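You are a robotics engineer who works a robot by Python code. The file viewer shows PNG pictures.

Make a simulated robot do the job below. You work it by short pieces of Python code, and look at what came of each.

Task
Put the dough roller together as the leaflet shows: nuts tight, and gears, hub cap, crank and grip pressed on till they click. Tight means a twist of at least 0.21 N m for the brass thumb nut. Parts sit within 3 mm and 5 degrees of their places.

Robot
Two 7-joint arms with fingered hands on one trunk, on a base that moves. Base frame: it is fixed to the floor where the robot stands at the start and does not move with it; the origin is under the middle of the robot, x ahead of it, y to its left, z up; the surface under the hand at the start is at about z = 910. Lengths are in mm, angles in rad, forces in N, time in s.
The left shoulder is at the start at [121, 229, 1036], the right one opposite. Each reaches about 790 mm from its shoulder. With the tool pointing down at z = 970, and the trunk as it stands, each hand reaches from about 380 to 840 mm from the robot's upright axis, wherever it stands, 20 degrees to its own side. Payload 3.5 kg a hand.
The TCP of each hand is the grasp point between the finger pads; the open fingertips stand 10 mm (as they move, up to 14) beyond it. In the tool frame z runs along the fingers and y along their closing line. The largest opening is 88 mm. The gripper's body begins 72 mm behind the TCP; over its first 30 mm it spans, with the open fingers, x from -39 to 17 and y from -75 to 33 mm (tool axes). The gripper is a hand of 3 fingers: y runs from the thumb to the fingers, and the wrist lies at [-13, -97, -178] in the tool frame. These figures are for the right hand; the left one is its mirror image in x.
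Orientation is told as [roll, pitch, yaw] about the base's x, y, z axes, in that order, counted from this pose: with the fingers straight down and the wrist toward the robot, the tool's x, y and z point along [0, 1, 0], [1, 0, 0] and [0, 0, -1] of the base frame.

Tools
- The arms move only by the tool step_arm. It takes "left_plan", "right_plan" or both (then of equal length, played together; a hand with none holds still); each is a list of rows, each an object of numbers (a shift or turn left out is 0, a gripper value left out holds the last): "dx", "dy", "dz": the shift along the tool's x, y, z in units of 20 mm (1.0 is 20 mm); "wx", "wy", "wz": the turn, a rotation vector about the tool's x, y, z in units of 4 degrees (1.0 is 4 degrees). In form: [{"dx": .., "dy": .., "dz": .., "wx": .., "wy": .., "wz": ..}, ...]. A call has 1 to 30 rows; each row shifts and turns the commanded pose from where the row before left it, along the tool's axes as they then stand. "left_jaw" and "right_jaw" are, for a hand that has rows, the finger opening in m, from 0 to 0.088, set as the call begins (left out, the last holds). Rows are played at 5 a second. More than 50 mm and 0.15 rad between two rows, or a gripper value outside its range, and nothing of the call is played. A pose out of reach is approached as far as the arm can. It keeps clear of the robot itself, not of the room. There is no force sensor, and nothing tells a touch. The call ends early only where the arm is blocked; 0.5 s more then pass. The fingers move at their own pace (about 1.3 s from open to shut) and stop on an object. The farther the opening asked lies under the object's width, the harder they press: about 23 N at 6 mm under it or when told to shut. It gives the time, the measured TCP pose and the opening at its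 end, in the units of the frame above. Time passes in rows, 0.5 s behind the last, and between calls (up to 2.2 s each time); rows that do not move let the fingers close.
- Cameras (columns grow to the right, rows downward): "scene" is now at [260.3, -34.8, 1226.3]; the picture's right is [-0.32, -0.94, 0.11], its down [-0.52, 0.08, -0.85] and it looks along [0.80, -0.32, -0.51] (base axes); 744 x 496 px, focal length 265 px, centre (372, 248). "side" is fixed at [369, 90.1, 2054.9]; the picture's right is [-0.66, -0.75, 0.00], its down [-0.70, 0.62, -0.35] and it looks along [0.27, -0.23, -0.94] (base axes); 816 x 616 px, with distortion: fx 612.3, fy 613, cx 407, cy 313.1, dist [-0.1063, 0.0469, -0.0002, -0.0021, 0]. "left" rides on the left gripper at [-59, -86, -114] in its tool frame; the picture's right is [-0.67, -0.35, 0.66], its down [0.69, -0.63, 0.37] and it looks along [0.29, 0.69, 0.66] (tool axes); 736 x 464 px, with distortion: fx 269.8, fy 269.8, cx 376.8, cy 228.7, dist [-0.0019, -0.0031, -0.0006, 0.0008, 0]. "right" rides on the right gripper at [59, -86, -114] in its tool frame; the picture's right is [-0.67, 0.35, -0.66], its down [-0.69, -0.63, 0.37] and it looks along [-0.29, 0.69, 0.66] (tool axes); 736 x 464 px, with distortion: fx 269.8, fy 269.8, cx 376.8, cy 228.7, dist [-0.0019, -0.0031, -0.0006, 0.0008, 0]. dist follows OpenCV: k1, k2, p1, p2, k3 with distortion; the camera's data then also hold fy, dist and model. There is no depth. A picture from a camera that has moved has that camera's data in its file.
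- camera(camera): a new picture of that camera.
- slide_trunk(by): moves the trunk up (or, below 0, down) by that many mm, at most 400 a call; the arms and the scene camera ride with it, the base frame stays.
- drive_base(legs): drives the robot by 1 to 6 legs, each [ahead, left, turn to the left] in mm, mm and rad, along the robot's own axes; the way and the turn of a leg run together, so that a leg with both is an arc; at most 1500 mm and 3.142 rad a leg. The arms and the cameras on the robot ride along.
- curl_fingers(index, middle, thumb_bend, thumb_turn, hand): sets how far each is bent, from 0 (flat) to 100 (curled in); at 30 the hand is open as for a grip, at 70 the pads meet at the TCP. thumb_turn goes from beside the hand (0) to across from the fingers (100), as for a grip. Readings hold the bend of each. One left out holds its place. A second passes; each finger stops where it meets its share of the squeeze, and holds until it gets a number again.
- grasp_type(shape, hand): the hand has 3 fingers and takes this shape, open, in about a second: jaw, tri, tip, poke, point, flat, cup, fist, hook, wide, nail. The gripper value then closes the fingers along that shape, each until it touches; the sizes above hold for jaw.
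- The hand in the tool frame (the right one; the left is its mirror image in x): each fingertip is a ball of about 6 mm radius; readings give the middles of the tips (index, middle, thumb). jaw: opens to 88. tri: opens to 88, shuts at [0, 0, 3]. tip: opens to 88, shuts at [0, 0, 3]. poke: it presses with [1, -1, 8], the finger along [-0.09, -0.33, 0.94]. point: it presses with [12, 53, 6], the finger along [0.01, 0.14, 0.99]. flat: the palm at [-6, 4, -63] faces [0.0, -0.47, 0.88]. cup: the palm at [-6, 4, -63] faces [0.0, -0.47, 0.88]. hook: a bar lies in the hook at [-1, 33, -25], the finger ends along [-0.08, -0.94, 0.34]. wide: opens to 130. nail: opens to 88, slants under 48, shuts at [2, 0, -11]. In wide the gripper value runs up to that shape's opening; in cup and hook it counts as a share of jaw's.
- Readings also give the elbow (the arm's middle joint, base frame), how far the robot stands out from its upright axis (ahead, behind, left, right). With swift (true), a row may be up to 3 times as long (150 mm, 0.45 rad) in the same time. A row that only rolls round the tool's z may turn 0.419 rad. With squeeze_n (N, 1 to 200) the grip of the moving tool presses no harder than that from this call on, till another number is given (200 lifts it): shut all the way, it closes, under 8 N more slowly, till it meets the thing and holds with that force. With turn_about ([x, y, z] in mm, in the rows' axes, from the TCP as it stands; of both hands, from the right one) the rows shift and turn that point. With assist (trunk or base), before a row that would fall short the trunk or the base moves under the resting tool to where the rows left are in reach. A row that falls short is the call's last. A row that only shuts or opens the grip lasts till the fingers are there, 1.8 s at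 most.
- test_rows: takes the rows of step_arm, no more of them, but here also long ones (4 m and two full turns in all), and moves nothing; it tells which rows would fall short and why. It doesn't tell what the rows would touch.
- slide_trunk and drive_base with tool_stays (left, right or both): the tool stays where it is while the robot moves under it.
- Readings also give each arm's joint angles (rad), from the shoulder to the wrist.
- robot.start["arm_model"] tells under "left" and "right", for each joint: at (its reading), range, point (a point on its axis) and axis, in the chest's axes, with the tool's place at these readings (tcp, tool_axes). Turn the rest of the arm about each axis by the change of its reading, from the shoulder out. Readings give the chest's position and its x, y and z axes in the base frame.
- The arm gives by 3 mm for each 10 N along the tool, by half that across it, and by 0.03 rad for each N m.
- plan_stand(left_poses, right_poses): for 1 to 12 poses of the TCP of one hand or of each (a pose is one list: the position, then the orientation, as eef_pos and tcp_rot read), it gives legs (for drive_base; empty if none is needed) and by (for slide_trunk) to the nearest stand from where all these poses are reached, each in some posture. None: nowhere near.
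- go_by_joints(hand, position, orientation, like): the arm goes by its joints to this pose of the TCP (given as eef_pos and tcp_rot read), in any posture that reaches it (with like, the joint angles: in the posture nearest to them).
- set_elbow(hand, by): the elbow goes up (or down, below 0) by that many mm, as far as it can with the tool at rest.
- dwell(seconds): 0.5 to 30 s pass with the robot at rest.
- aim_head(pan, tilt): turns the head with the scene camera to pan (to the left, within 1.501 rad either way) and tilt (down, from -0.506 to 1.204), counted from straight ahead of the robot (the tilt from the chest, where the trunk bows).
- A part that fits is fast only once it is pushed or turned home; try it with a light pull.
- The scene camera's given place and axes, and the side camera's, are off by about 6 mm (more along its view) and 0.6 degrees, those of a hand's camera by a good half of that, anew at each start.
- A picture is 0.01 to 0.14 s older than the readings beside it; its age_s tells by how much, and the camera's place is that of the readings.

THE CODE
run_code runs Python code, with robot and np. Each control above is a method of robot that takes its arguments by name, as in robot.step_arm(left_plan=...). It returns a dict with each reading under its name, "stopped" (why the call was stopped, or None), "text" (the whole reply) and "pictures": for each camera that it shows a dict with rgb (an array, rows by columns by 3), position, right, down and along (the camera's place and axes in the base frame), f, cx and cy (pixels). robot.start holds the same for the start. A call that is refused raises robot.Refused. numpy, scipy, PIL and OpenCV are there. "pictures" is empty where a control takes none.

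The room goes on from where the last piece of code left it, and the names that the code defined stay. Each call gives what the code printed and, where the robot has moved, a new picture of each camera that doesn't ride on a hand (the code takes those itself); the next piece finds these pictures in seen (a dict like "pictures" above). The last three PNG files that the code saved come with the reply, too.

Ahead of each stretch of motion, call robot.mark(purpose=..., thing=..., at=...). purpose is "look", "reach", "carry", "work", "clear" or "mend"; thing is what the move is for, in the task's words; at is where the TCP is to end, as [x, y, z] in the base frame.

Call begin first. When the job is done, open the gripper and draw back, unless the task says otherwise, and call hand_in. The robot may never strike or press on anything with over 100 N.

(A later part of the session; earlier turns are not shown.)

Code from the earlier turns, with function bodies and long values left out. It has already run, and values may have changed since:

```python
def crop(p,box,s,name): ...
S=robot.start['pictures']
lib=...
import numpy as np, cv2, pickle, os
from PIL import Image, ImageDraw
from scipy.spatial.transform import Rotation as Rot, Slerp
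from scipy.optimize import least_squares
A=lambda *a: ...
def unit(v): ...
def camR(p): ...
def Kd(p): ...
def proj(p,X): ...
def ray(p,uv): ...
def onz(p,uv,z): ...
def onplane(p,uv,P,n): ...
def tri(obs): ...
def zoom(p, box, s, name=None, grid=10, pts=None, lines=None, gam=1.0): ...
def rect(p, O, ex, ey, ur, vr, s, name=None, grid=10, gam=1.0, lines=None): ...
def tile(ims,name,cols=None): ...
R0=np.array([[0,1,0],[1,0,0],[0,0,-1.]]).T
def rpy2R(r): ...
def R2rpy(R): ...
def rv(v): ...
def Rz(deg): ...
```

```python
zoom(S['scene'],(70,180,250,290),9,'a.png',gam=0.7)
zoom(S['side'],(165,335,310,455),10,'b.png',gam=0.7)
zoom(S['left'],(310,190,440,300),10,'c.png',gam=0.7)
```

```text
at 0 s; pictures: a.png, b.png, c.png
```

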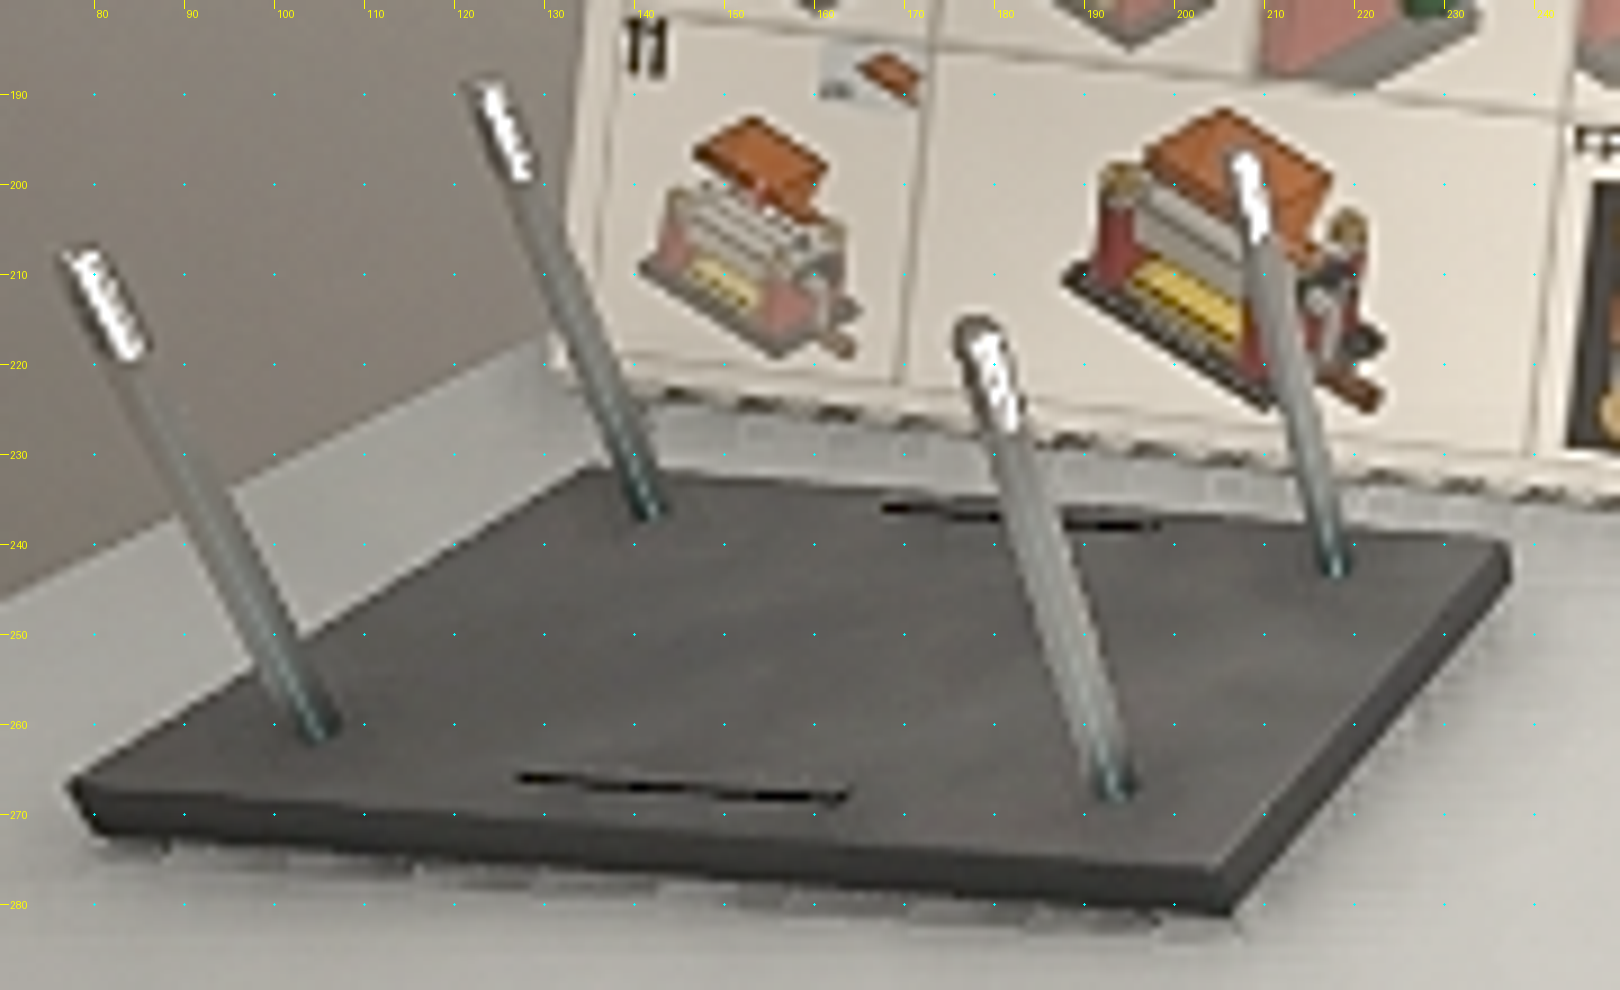

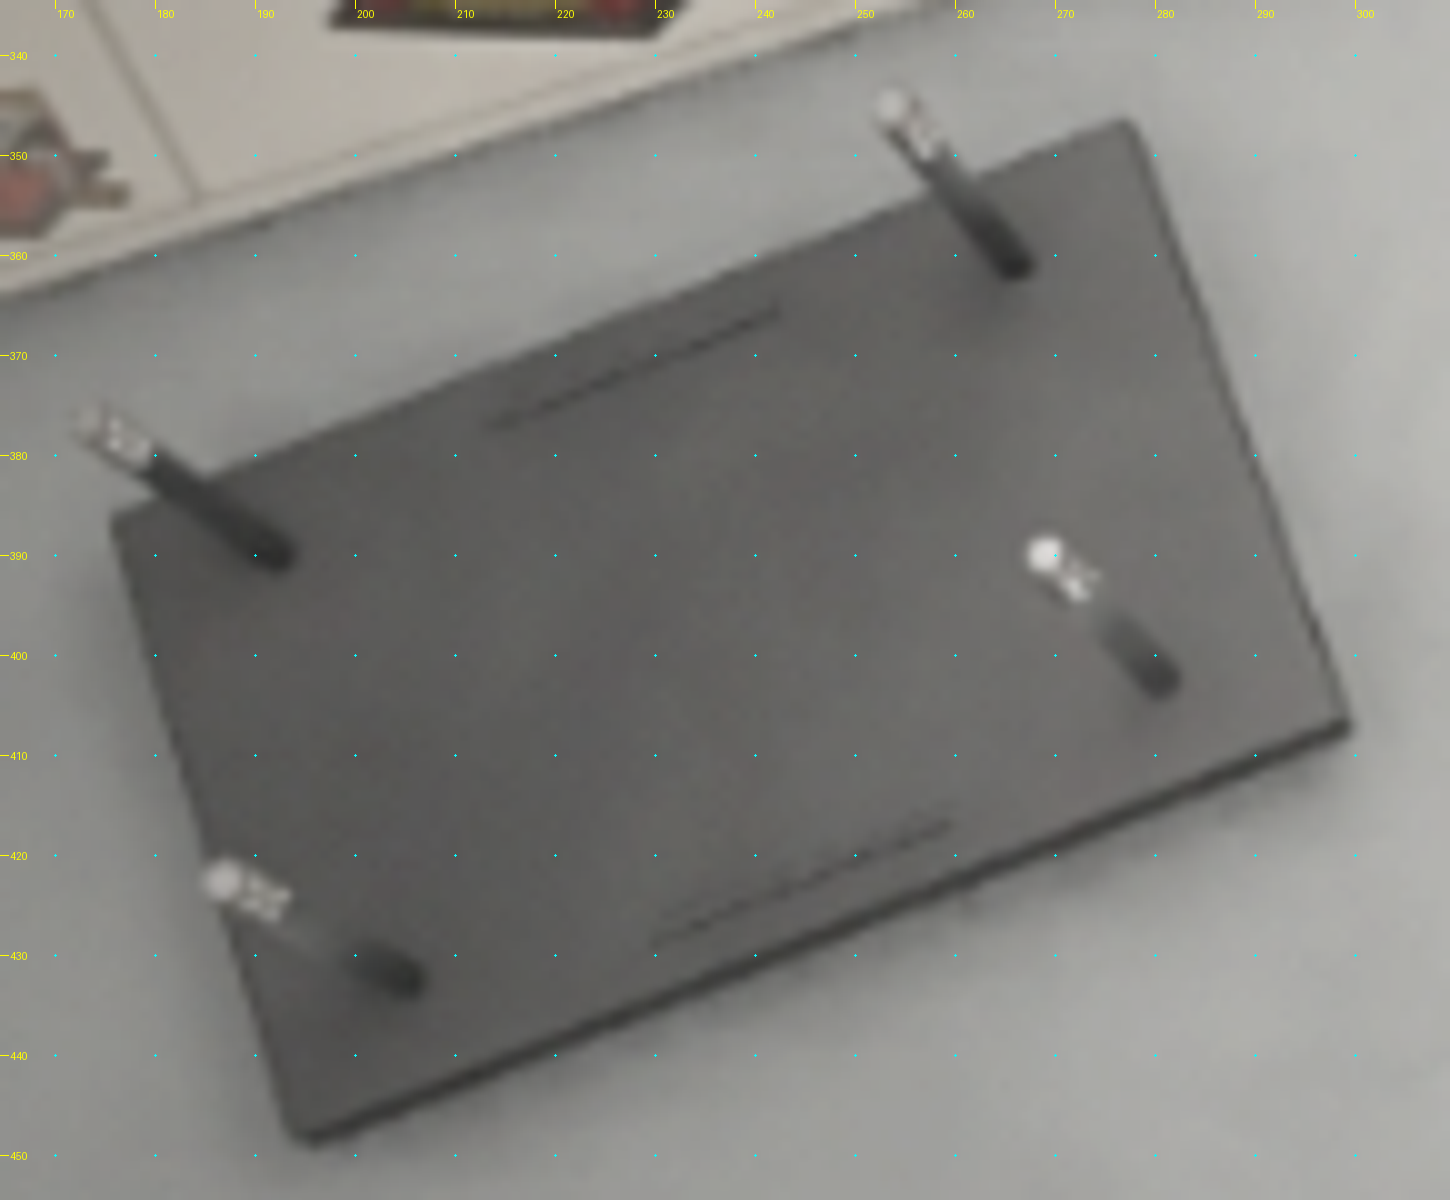

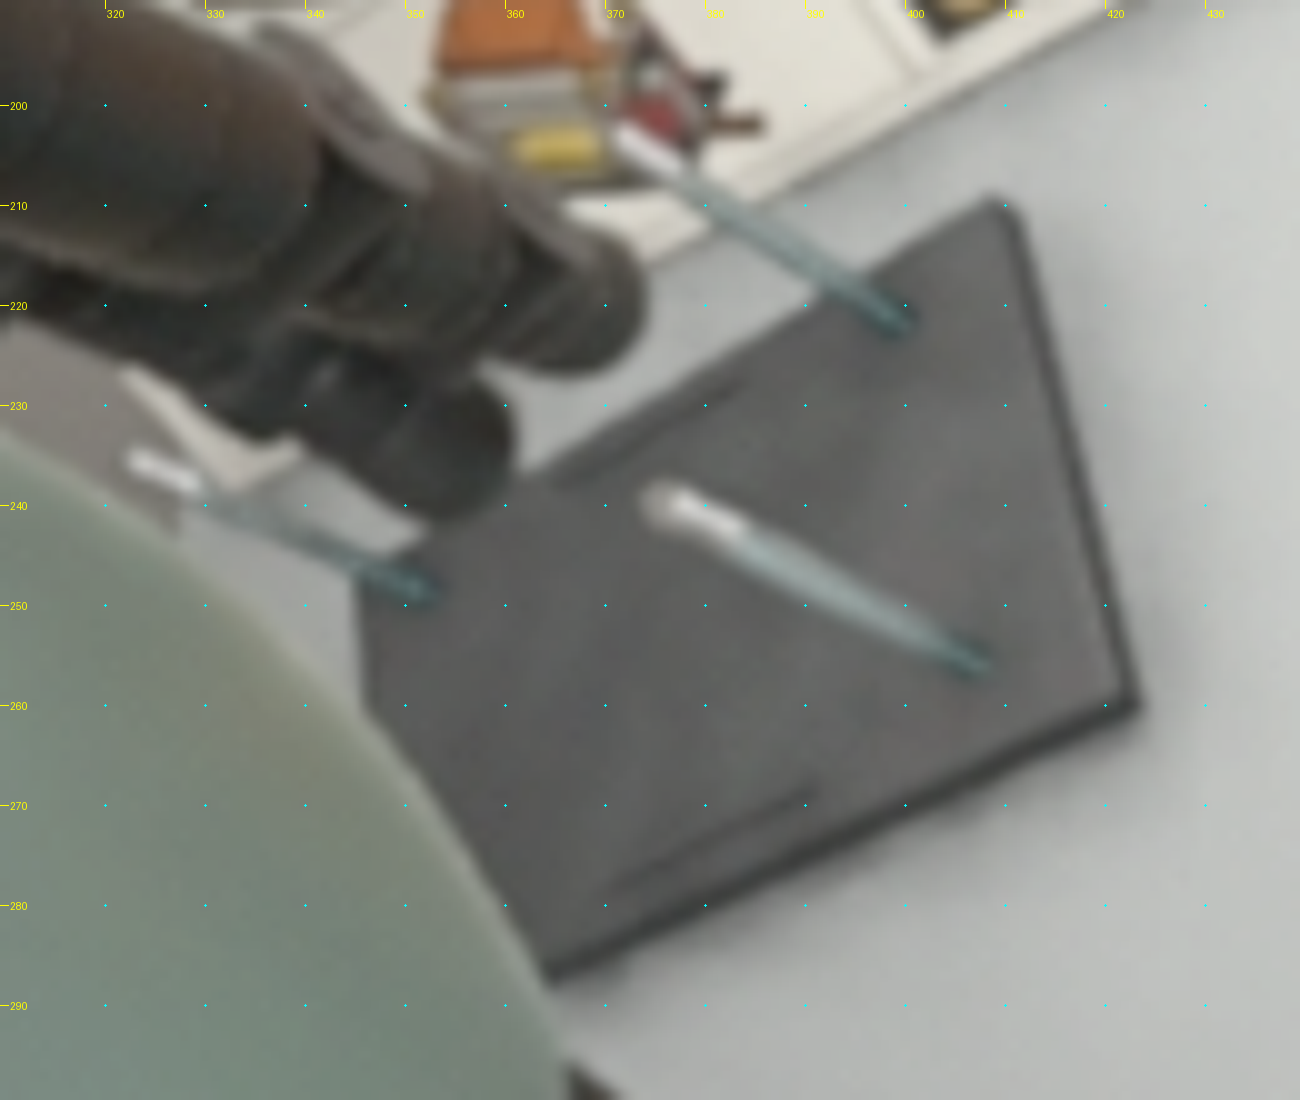

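```python
zoom(S['scene'],(345,205,515,325),9,'a.png',gam=0.8)
zoom(S['side'],(375,180,545,380),7,'b.png',gam=0.8)
zoom(S['left'],(495,0,736,220),6,'c.png',gam=0.8)
```

```text
at 0 s; pictures: a.png, b.png, c.png
```

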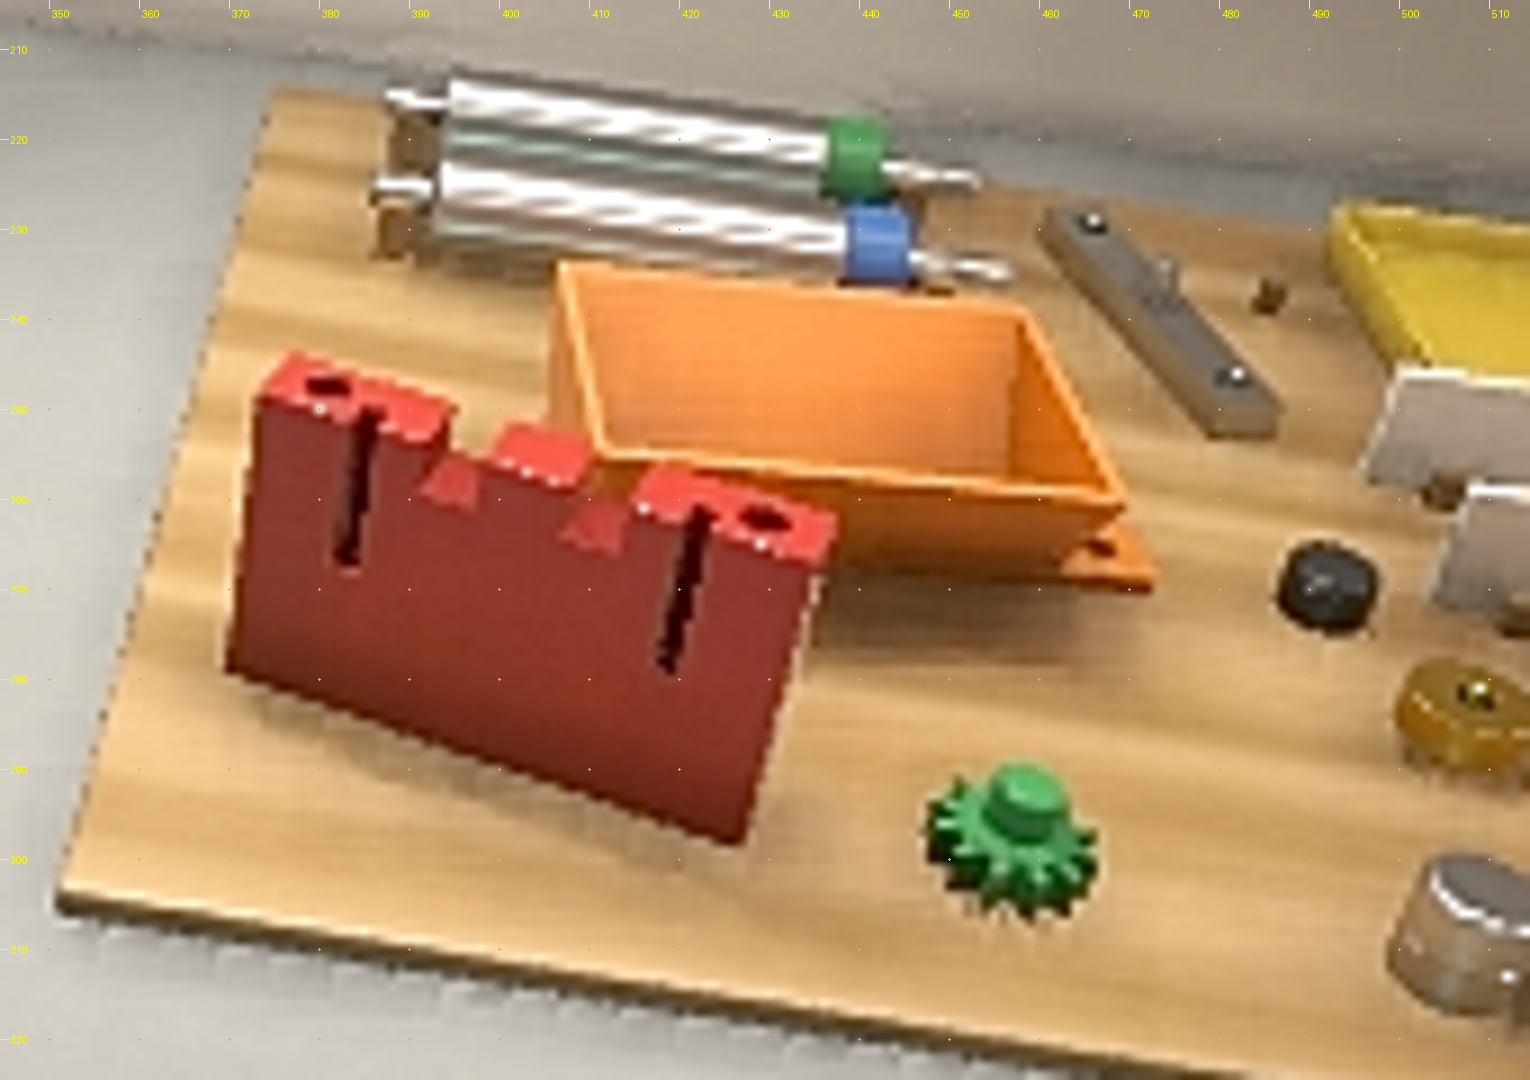

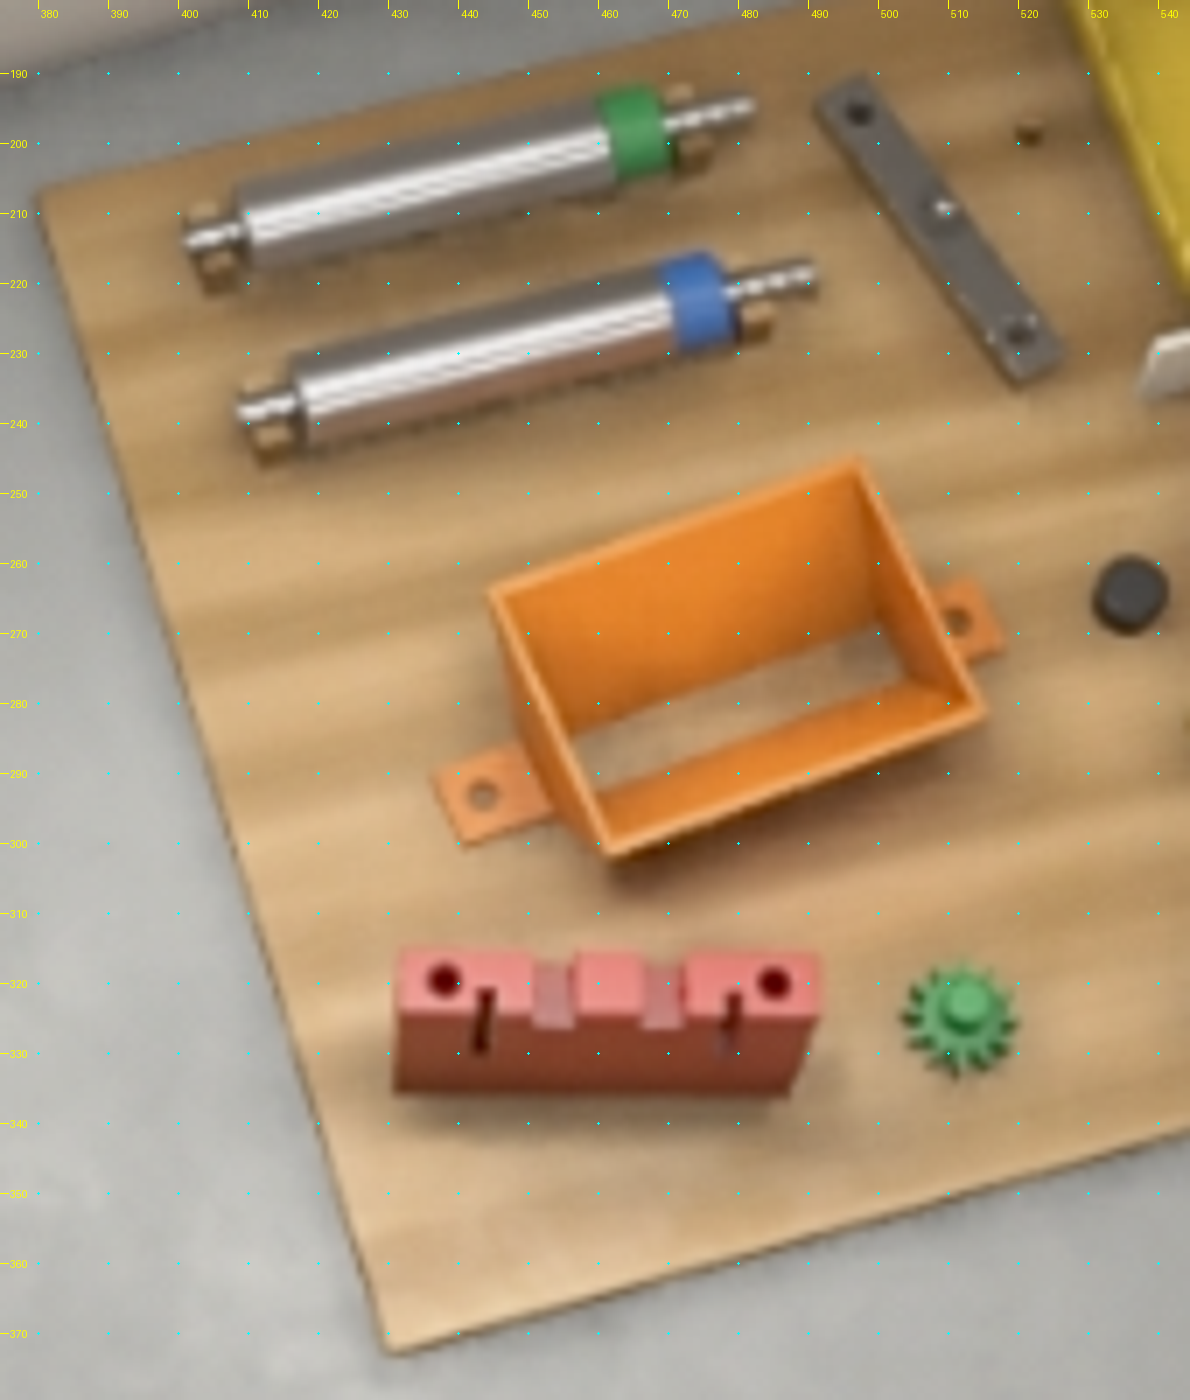

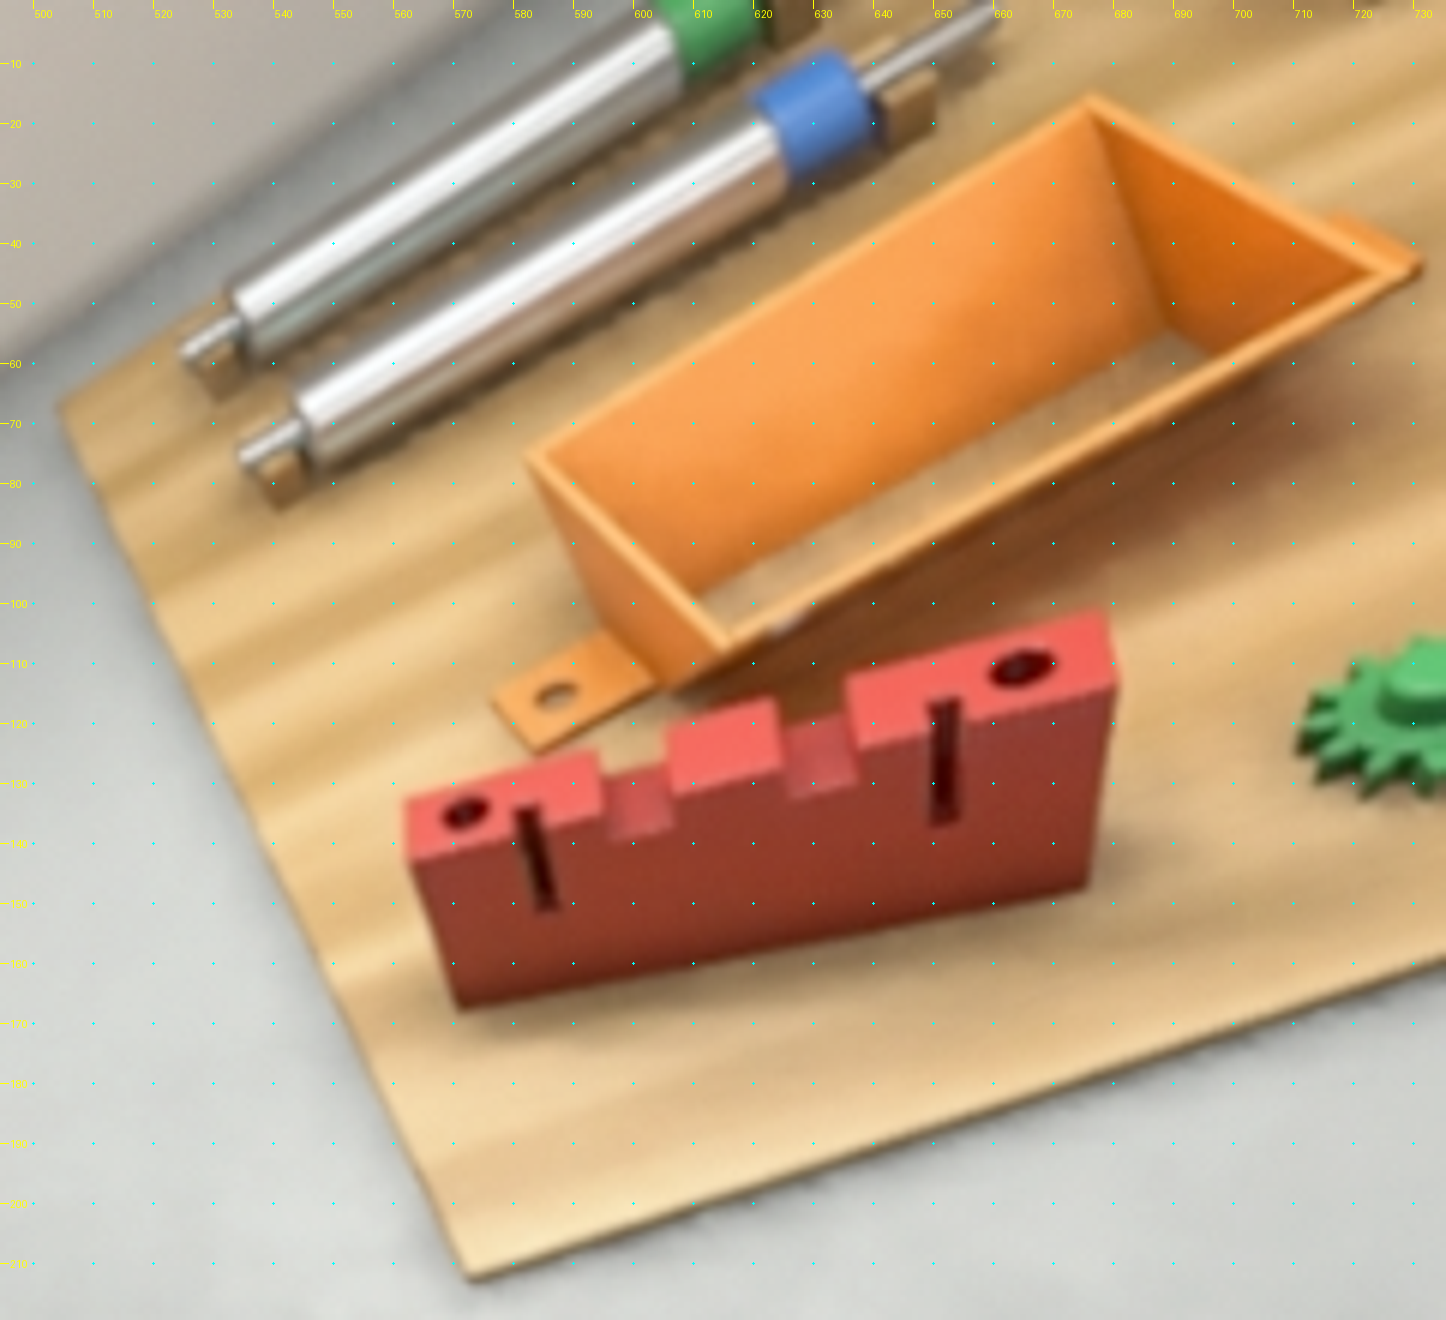

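```python
zoom(S['scene'],(480,215,670,360),8,'a.png',gam=0.8)
zoom(S['side'],(500,145,675,335),8,'b.png',gam=0.8)
zoom(S['right'],(155,80,425,425),4.5,'c.png',gam=0.8)
```

```text
at 0 s; pictures: a.png, b.png, c.png
```

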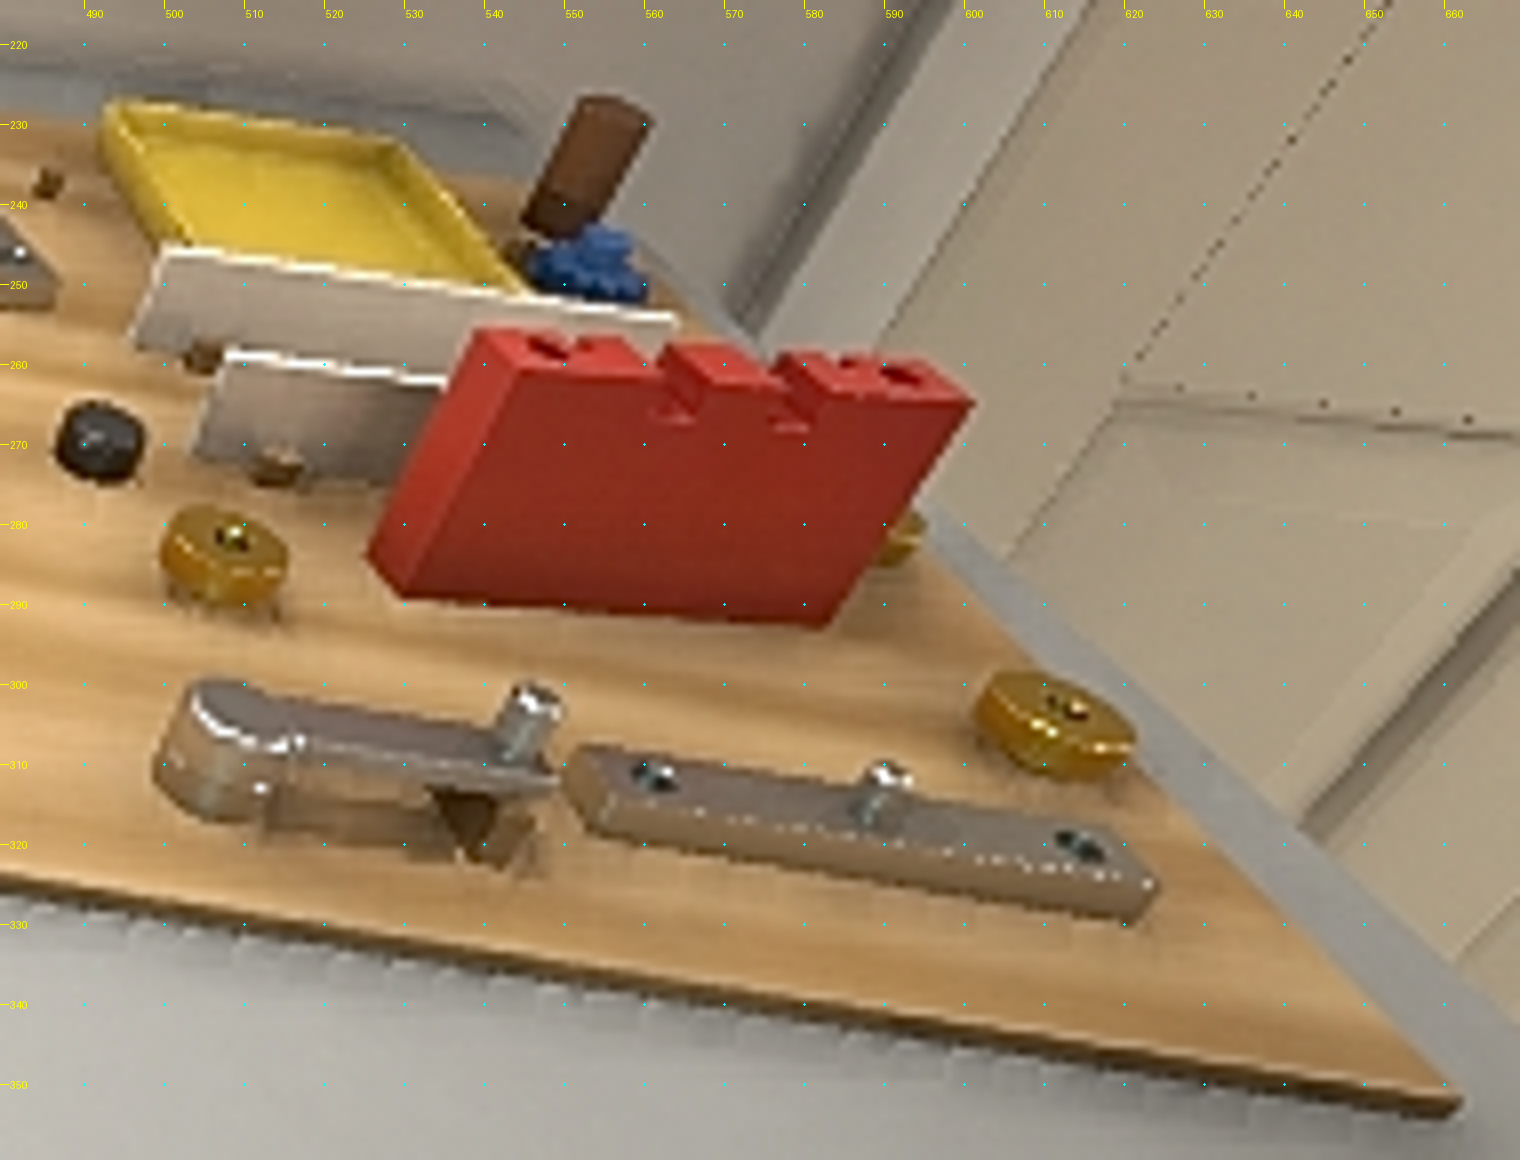

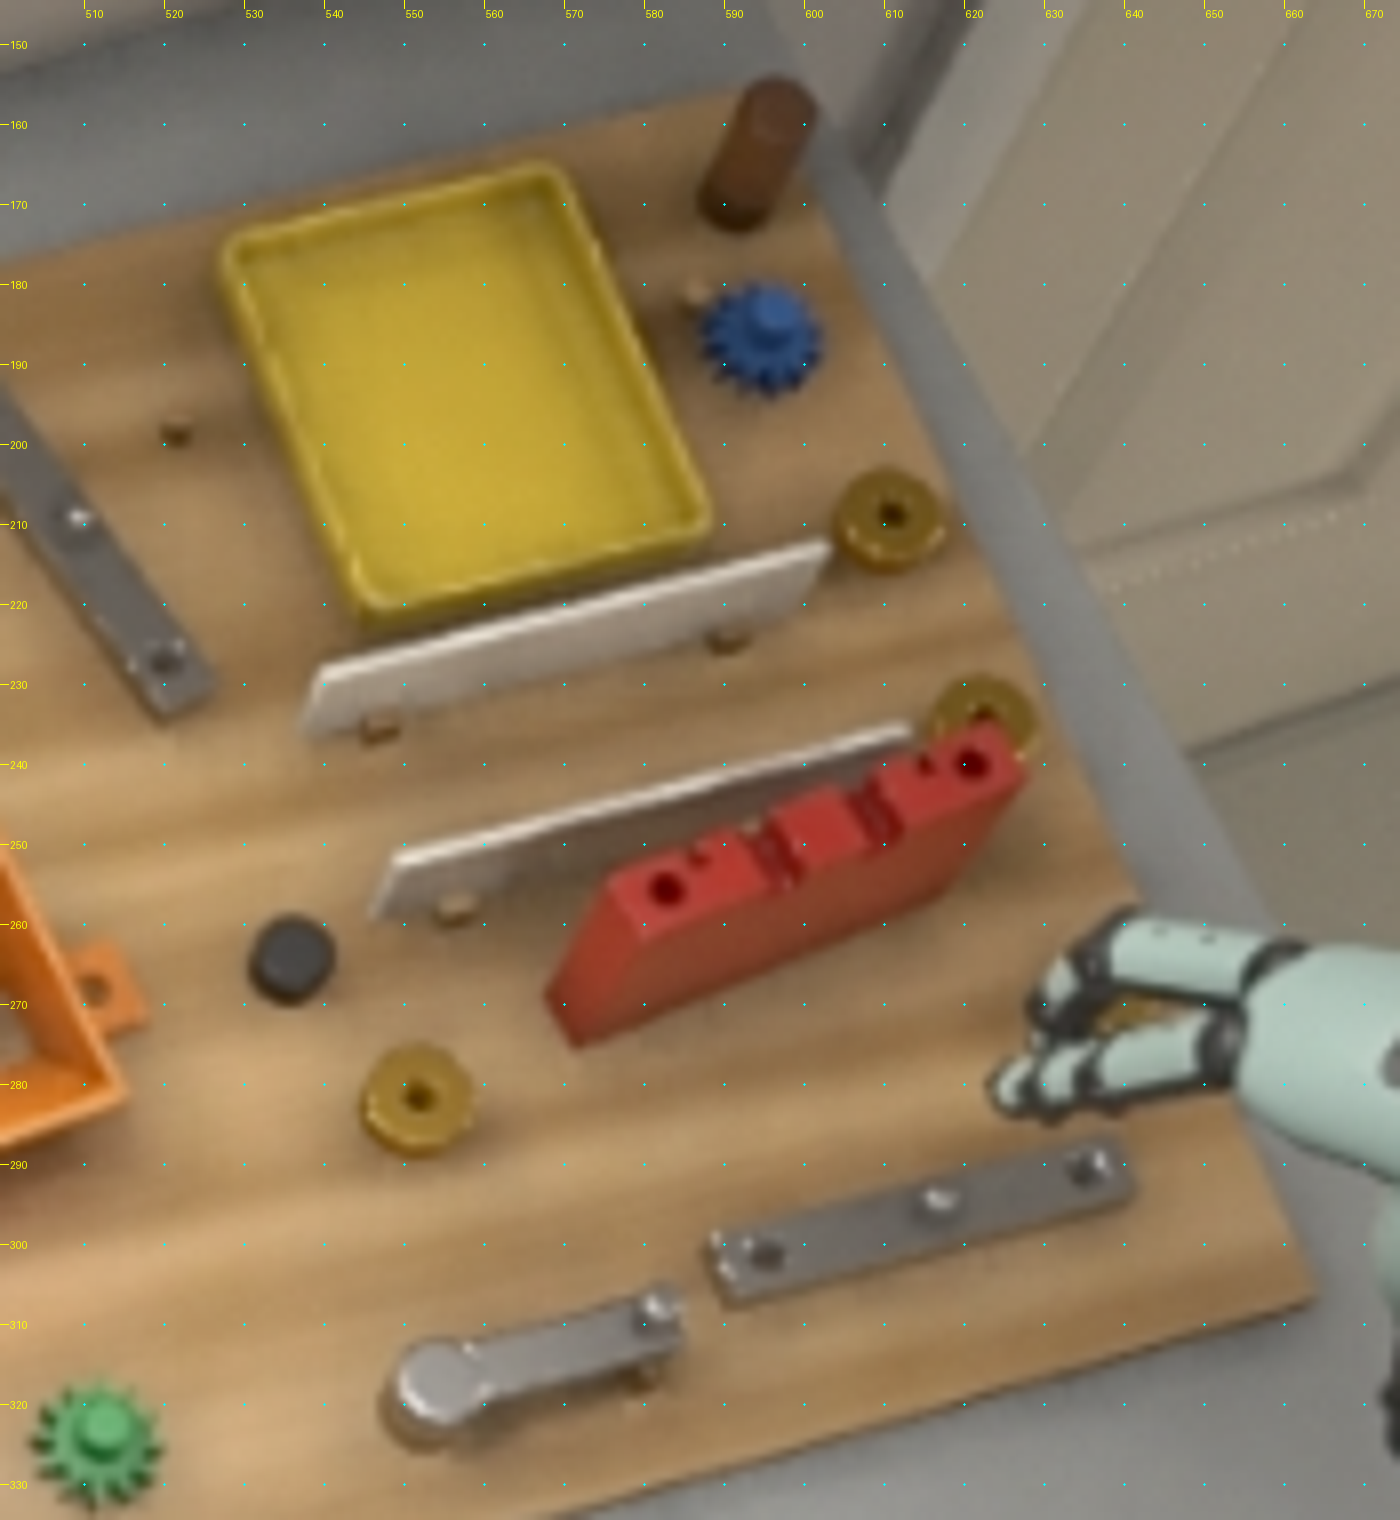

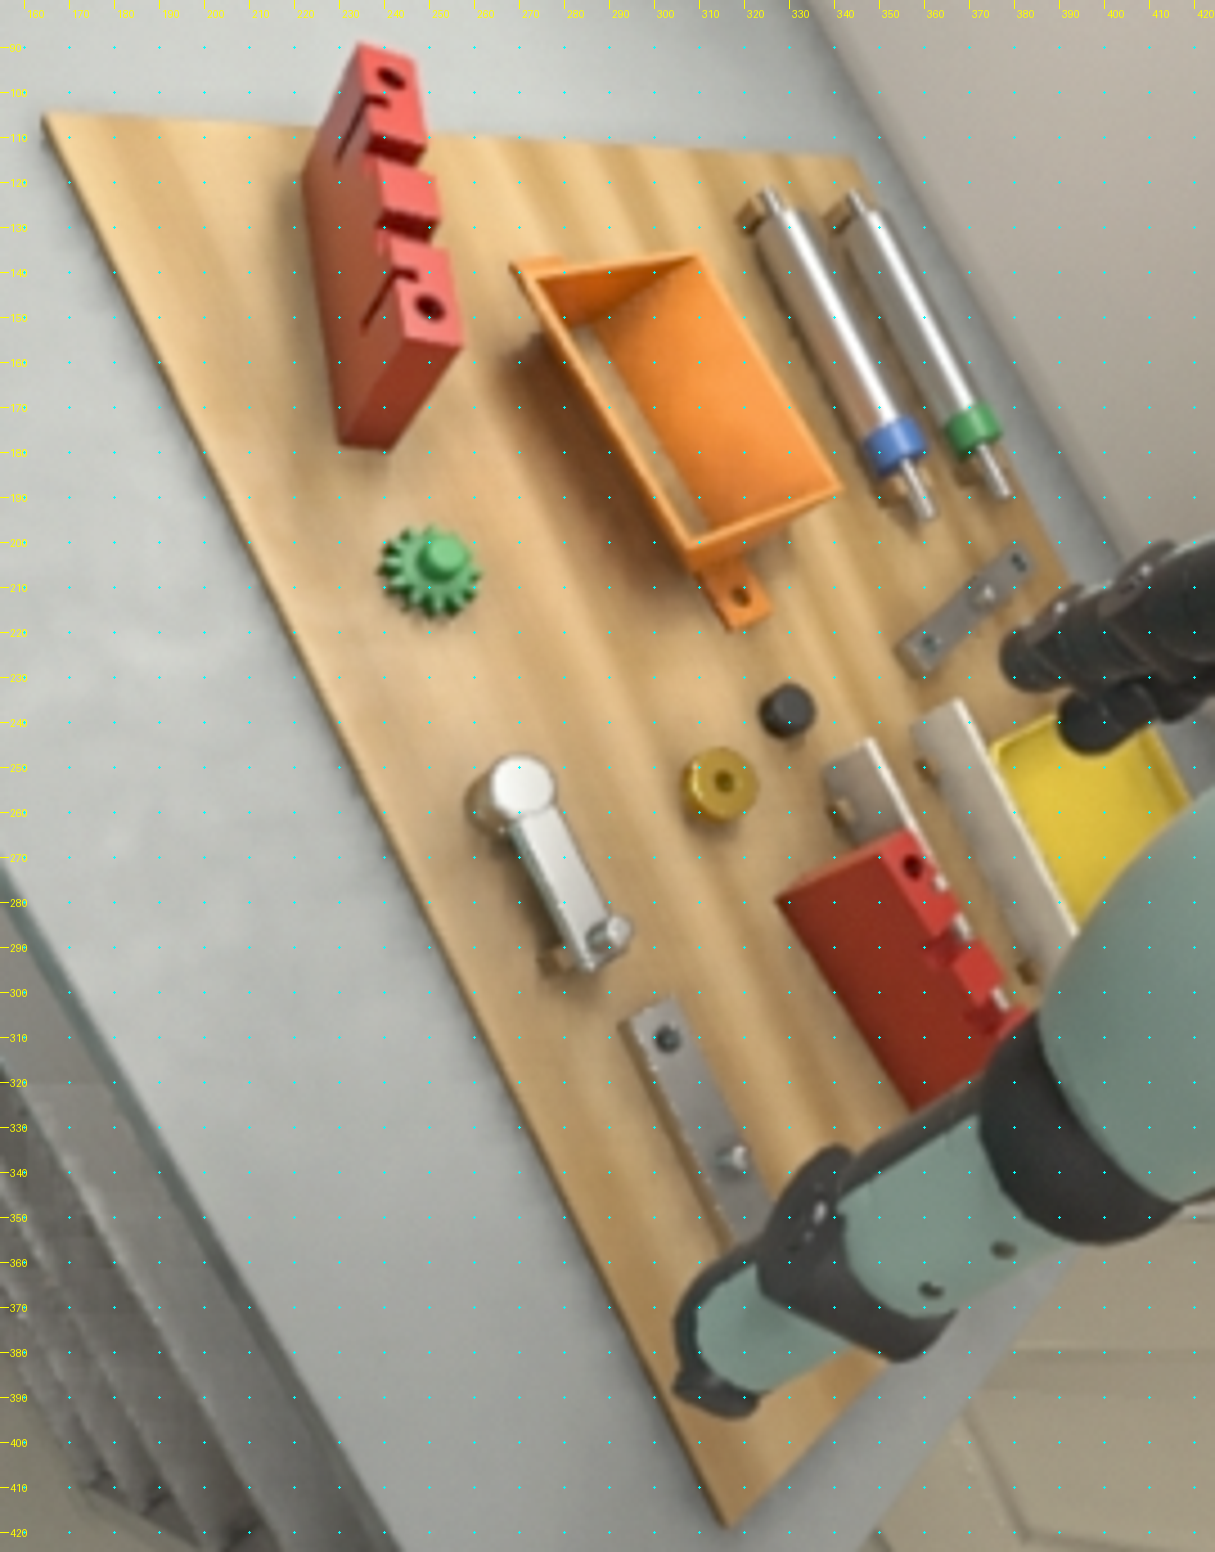

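```python
lib2=r'''
PICS={}; OBS=[]; MOUNT={c:np.zeros(6) for c in('scene','side','left','right')}; PER={}; PT={}
def reg(name,p,cam):
    q=dict(p); q['cam']=cam; q['name']=name
    q['cx']=p['cx']-.5; q['cy']=p['cy']-.5
    q['nomR']=camR(p); q['nomP']=A(p['position']); PICS[name]=q; PER.setdefault(name,np.zeros(6)); return q
def applyc(q,m,e):
    R=q['nomR']; P=q['nomP']+R@m[:3]+e[:3]; R=rv(e[3:]/1000)@R@rv(m[3:]/1000)
    o=dict(q); o['position']=P;o['right'],o['down'],o['along']=R.T; return o
def C(name):
    q=PICS[name]; return applyc(q,MOUNT[q['cam']],PER[name])
def add(pic,x0,y0,s,d,sig=0.5):
    for k,(X,Y) in d.items():
        for o in [o for o in OBS if o[0]==pic and o[1]==k]: OBS.remove(o)
        OBS.append((pic,k,(x0+X/s-.5,y0+Y/s-.5),sig))
def Z(x0,y0,s,X,Y): return A(x0+X/s-.5,y0+Y/s-.5)
'''
open('lib2.py','w').write(lib2); exec(lib2)
for c in S: reg(c+'0',S[c],c)
add('scene0',70,180,9,dict(bFL=(67,783),bFR=(1213,868),bBR=(1505,540),bBL=(585,468),bFLb=(95,835),bFRb=(1228,915),bBRb=(1512,578),sFL=(80,257),sFR=(977,327),sBR=(1243,160),sBL=(487,90),sFLb=(320,733),sFRb=(1116,795),sBRb=(1337,570),sBLb=(649,513)))
add('side0',165,335,10,dict(bBL=(108,517),bBR=(1128,116),bFR=(1348,716),bFL=(292,1136),sBL=(92,418),sBR=(890,105),sFR=(1045,553),sFL=(222,881),sBLb=(276,553),sBRb=(1015,263),sFRb=(1160,680),sFLb=(406,980)))
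add('left0',310,190,10,dict(bBR=(998,194),bFR=(1123,690),bFRb=(1145,712),bBRb=(1018,210),sFR=(662,503),sBR=(622,130),sBL=(133,460),sFRb=(980,663),sBRb=(900,322),sBLb=(425,590)))
add('scene0',345,205,9,dict(dFL=(54,888),dBL=(272,90),p1hL=(329,386),p1hR=(766,518),p1FL=(254,397),p1FR=(820,565),p1BR=(838,513),p1BL=(294,350),p1FLb=(225,670),p1FRb=(743,848),hBL=(558,260),hBR=(1024,310),hFR=(1127,502),hhR=(1099,547),gg=(1028,786),b1f=(1093,222),b1n=(1232,377),cap=(1330,570),n1=(1477,696)))
add('side0',375,180,7,dict(dFL=(388,1353),dBL=(36,192),p1hL=(445,980),p1hR=(774,983),p1FL=(397,1011),p1FR=(820,1015),p1BR=(821,954),p1BL=(400,948),p1FLb=(392,1094),p1FRb=(789,1097),hBL=(487,593),hBR=(860,455),hFR=(988,713),hFL=(608,858),hhL=(483,795),hhR=(957,621),gg=(966,1000),b1f=(859,113),b1n=(1018,333),cap=(1132,590)))
add('left0',495,0,6,dict(dFL=(467,1279),dBL=(55,406),p1hL=(466,812),p1hR=(1022,668),p1FL=(410,862),p1FR=(1119,679),p1BR=(1105,608),p1BL=(403,800),p1FLb=(457,1012),p1FRb=(1088,887),hBL=(524,456),hBR=(1092,92),hFR=(1408,272),hFL=(724,655),hhL=(558,695)))
add('scene0',480,215,8,dict(dFR=(1464,1098),p2hL=(549,348),p2hR=(901,374),p2FL=(519,371),p2FR=(976,401),p2BL=(477,328),p2BR=(926,360),p2FLb=(402,597),p2BLb=(366,555),n4=(1067,707),b2L=(654,775),b2R=(1080,846),b2p=(889,773),ckh=(240,708),ckp=(537,698),grip=(616,110),l1L=(165,247),l1R=(678,318),l2L=(229,353),bg=(608,238)))
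add('side0',500,145,8,dict(dFR=(1320,1297),p2hL=(667,889),p2hR=(972,765),p2FL=(640,940),p2FR=(1029,776),p2BL=(608,880),p2BR=(993,722),p2FLb=(576,1049),p2BLb=(543,994),n1=(419,1098),n2=(892,514),n3=(985,717),b2L=(766,1255),b2R=(1087,1167),b2p=(941,1198),ckh=(441,1380),ckp=(663,1303),grip=(779,108),l1L=(320,675),l1R=(830,545),l2L=(395,860),l2R=(910,730),bg=(773,312)))
add('right0',155,80,4.5,dict(dFL=(42,113),dBL=(855,158),dFR=(728,1527),p1hL=(391,77),p1hR=(430,308),p1FL=(358,41),p1BL=(413,57),p1BR=(463,347),p1FR=(405,338),p1FRb=(338,445),p1FLb=(301,180),hBL=(702,253),hBR=(843,488),hFR=(686,555),hFL=(520,276),hhR=(741,597),gg=(446,553),b1f=(1019,563),b1n=(928,643),cap=(792,708),n1=(724,781),ckh=(522,786),ckp=(616,930),b2L=(667,1039),b2p=(738,1157),p2hL=(913,865),p2FLb=(775,900),l1L=(958,701),l2L=(868,741)))
add('scene0',125,80,6,dict(fTL=(117,60),fTR=(1222,187),fBR=(1137,975)),0.7)
add('side0',60,165,5,dict(fTL=(24,405),fTR=(1235,38),fBR=(1437,708)),0.7)
add('left0',0,0,2,dict(fTL=(512,306),fTR=(768,40),fBR=(941,326)),0.8)
add('right0',0,0,2,dict(fBR=(494,117)),0.8)
lib3=r'''
SAMEZ=[]; VERT=[]; EXTRA=[]
def BA(verbose=True,persig=None):
    cnt={}
    for o in OBS: cnt.setdefault(o[1],[]).append(o)
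    keys=[k for k in cnt if len(cnt[k])>=2]
    cams=list(MOUNT); pics=[n for n in PICS if PICS[n]['cam']!='side' and any(o[0]==n for o in OBS)]
    for k in keys:
        if k not in PT: PT[k]=tri([(C(o[0]),A(o[2])) for o in cnt[k]])[0]
    x0=np.concatenate([MOUNT[c] for c in cams]+[PER[n] for n in pics]+[PT[k] for k in keys])
    ki={k:i for i,k in enumerate(keys)}; nP=6*(len(cams)+len(pics))
    grp={}
    for o in OBS:
        if o[1] in ki: grp.setdefault(o[0],[]).append(o)
    G={n:(np.array([ki[o[1]] for o in g]),A([o[2] for o in g]),A([o[3] for o in g])) for n,g in grp.items()}
    def f(x,det=False):
        M={c:x[6*i:6*i+6] for i,c in enumerate(cams)}; E={n:x[6*(4+i):6*(4+i)+6] for i,n in enumerate(pics)}
        X=x[nP:].reshape(-1,3); r=[];D={}
        for n,(i,uv,sg) in G.items():
            q=applyc(PICS[n],M[PICS[n]['cam']],E.get(n,np.zeros(6))); e=proj(q,X[i])-uv; D[n]=e
            e=e/sg[:,None]; e=e/np.sqrt(np.sqrt(1+(e/2.)**2)); r.append(e.ravel())
        if det: return D
        for c in cams: r.append(M[c]/(A(4,4,6,8,8,8) if c in('scene','side') else A(2,2,3,4.5,4.5,4.5)))
        for n in pics: r.append(E[n]/PICS[n].get('sig',A(.4,.4,.4,1.5,1.5,1.5)))
        for g in SAMEZ:
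            z=X[[ki[k] for k in g if k in ki],2]; r.append((z-z.mean())/.2)
        for a,b in VERT:
            if a in ki and b in ki: r.append((X[ki[a],:2]-X[ki[b],:2])/.2)
        for fn in EXTRA: r.append(np.atleast_1d(fn(lambda k:X[ki[k]],M,lambda n:applyc(PICS[n],M[PICS[n]['cam']],E.get(n,np.zeros(6))))))
        return np.concatenate(r)
    s=least_squares(f,x0,method='lm',max_nfev=40*len(x0)); x=s.x
    for i,c in enumerate(cams): MOUNT[c]=x[6*i:6*i+6].copy()
    for i,n in enumerate(pics): PER[n]=x[6*(4+i):6*(4+i)+6].copy()
    for k,i in ki.items(): PT[k]=x[nP+3*i:nP+3*i+3].copy()
    D=f(x,True); sd=np.sqrt(np.diag(np.linalg.inv(s.jac.T@s.jac)))
    if verbose:
        for i,c in enumerate(cams): print(c,MOUNT[c],'+-',sd[6*i:6*i+6])
        for n,e in D.items(): print(n,len(e),'rms %.2f'%np.sqrt((e**2).mean()),PER[n],[(o[1],np.round(q,1).tolist()) for o,q in zip(grp[n],e) if np.abs(q).max()>1.2])
    return {k:sd[nP+3*i:nP+3*i+3] for k,i in ki.items()}
'''
open('lib3.py','w').write(lib3); exec(lib3)
SAMEZ+= [['dFL','dBL','dFR','p1FLb','p1FRb','p2FLb','p2BLb'],['bFL','bFR','bBL','bBR','sFLb','sFRb','sBLb','sBRb'],['sFL','sFR','sBL','sBR'],['p1hL','p1hR','p1FL','p1FR','p1BL','p1BR','p2hL','p2hR','p2FL','p2FR','p2BL','p2BR'],['hBL','hBR','hFL','hFR'],['b1f','b1n','b2L','b2R'],['l1L','l1R','l2L']]
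VERT+=[('s'+k,'s'+k+'b') for k in('FL','FR','BL','BR')]+[('p1FL','p1FLb'),('p1FR','p1FRb'),('p2FL','p2FLb'),('p2BL','p2BLb'),('bFR','bFRb'),('bBR','bBRb')]
sd=BA()
for k in sd: print(k,PT[k],sd[k])
```

```text
scene [ 2.1   1.69 -4.25  0.57 -1.55  9.83] +- [1.82 2.01 1.92 2.7  3.   2.33]
side [ 1.05  2.15 -0.5  -2.71 -5.68  3.84] +- [2.94 2.87 4.6  2.66 2.67 2.85]
left [ 0.45  1.03  2.11 -0.6   5.    1.83] +- [1.59 1.55 1.96 2.9  2.68 2.63]
right [ 1.84 -1.13  0.43 -0.39 -0.27 -1.95] +- [1.59 1.72 2.05 2.98 2.89 2.7 ]
scene0 55 rms 0.25 [-0.03 -0.01 -0.    0.3  -0.13 -0.13] []
side0 55 rms 0.19 [0. 0. 0. 0. 0. 0.] []
left0 28 rms 0.31 [-0.01  0.03 -0.05 -0.19  0.48 -0.29] []
right0 30 rms 0.31 [ 0.06 -0.02  0.06 -0.15  0.11  0.13] []
bFL [747.94 288.45 926.89] [3.7  3.51 3.42]
bFR [681.1   91.98 926.9 ] [3.16 2.43 3.42]
bBR [801.97  51.6  926.89] [3.85 2.44 3.42]
bBL [868.06 248.58 926.89] [4.39 3.45 3.42]
bFRb [681.09  92.01 916.03] [3.16 2.43 3.61]
bBRb [801.97  51.62 916.91] [3.85 2.45 3.65]
sFL [ 758.13  255.28 1025.7 ] [3.65 3.29 2.91]
sFR [ 710.38  113.67 1025.76] [3.25 2.52 2.91]
sBR [ 793.51   85.4  1025.67] [3.73 2.52 2.91]
sBL [ 841.28  227.38 1025.68] [4.11 3.25 2.91]
sFLb [758.12 255.28 926.89] [3.65 3.29 3.42]
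sFRb [710.34 113.68 926.87] [3.26 2.52 3.42]
sBRb [793.5   85.45 926.91] [3.73 2.52 3.42]
sBLb [841.29 227.44 926.95] [4.11 3.25 3.42]
dFL [ 568.54 -136.27  920.23] [2.53 1.73 3.4 ]
dBL [ 907.86 -298.32  920.25] [4.53 2.5  3.4 ]
p1hL [ 622.22 -201.56  989.12] [2.72 1.76 2.98]
p1hR [ 563.63 -266.75  989.08] [2.46 1.81 2.98]
p1FL [ 623.35 -187.09  989.04] [2.74 1.75 2.99]
p1FR [ 549.35 -269.74  989.04] [2.41 1.81 2.98]
p1BR [ 561.85 -281.39  989.09] [2.46 1.84 2.98]
p1BL [ 636.36 -198.56  989.12] [2.8  1.78 2.98]
p1FLb [ 623.38 -187.14  920.27] [2.74 1.76 3.4 ]
p1FRb [ 549.37 -269.72  920.31] [2.42 1.81 3.39]
hBL [ 706.47 -296.36  963.39] [3.26 2.1  3.2 ]
hBR [ 667.97 -404.32  963.42] [3.11 2.47 3.2 ]
hFR [ 586.47 -374.89  963.37] [2.67 2.24 3.2 ]
hhR [ 620.88 -405.27  924.87] [3.03 2.5  3.65]
gg [ 533.87 -319.77  939.75] [2.49 2.   3.41]
b1f [ 758.58 -500.06  932.01] [3.8  3.1  3.43]
b1n [ 673.11 -482.38  932.  ] [3.31 2.9  3.43]
cap [ 592.91 -448.    931.17] [2.93 2.69 3.63]
n1 [ 543.22 -442.33  934.7 ] [2.67 2.6  3.56]
hFL [ 624.64 -266.37  963.37] [2.79 1.9  3.2 ]
hhL [ 671.93 -265.56  924.06] [3.5  2.49 4.86]
dFR [ 355.9  -582.57  920.26] [2.25 3.29 3.4 ]
p2hL [ 532.92 -501.72  989.1 ] [2.58 2.8  2.99]
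p2hR [ 505.8  -584.78  989.08] [2.63 3.32 2.99]
p2FL [ 528.18 -488.22  989.01] [2.56 2.76 2.99]
p2FR [ 493.96 -593.28  989.07] [2.6  3.36 2.99]
p2BL [ 544.17 -493.15  989.04] [2.63 2.8  2.99]
p2BR [ 509.57 -598.28  989.08] [2.67 3.4  2.99]
p2FLb [ 528.19 -488.27  920.32] [2.56 2.76 3.4 ]
p2BLb [ 544.17 -493.18  920.29] [2.63 2.81 3.4 ]
b2L [ 456.5 -478.5  932. ] [2.32 2.69 3.43]
b2R [ 417.88 -557.34  931.98] [2.38 3.25 3.43]
b2p [ 436.82 -516.93  942.57] [2.33 2.99 3.53]
ckh [ 486.84 -388.42  942.06] [2.35 2.25 3.42]
ckp [ 462.97 -437.51  956.33] [2.3  2.47 3.36]
grip [ 673.1  -710.5   964.53] [3.64 4.54 3.82]
l1L [ 638.37 -499.04  954.13] [3.13 2.93 3.34]
l1R [ 577.89 -626.37  954.13] [3.02 3.68 3.34]
l2L [ 588.85 -475.13  954.13] [2.86 2.75 3.34]
bg [ 637.09 -677.85  940.79] [3.44 4.34 3.92]
fTL [1079.69  224.41 1176.53] [5.7  3.61 2.77]
fTR [ 920.38 -162.51 1175.54] [4.53 2.3  2.58]
fBR [ 780.62 -105.1   918.11] [3.98 2.15 3.91]
at 0 s; pictures: none, as the robot has not moved
```

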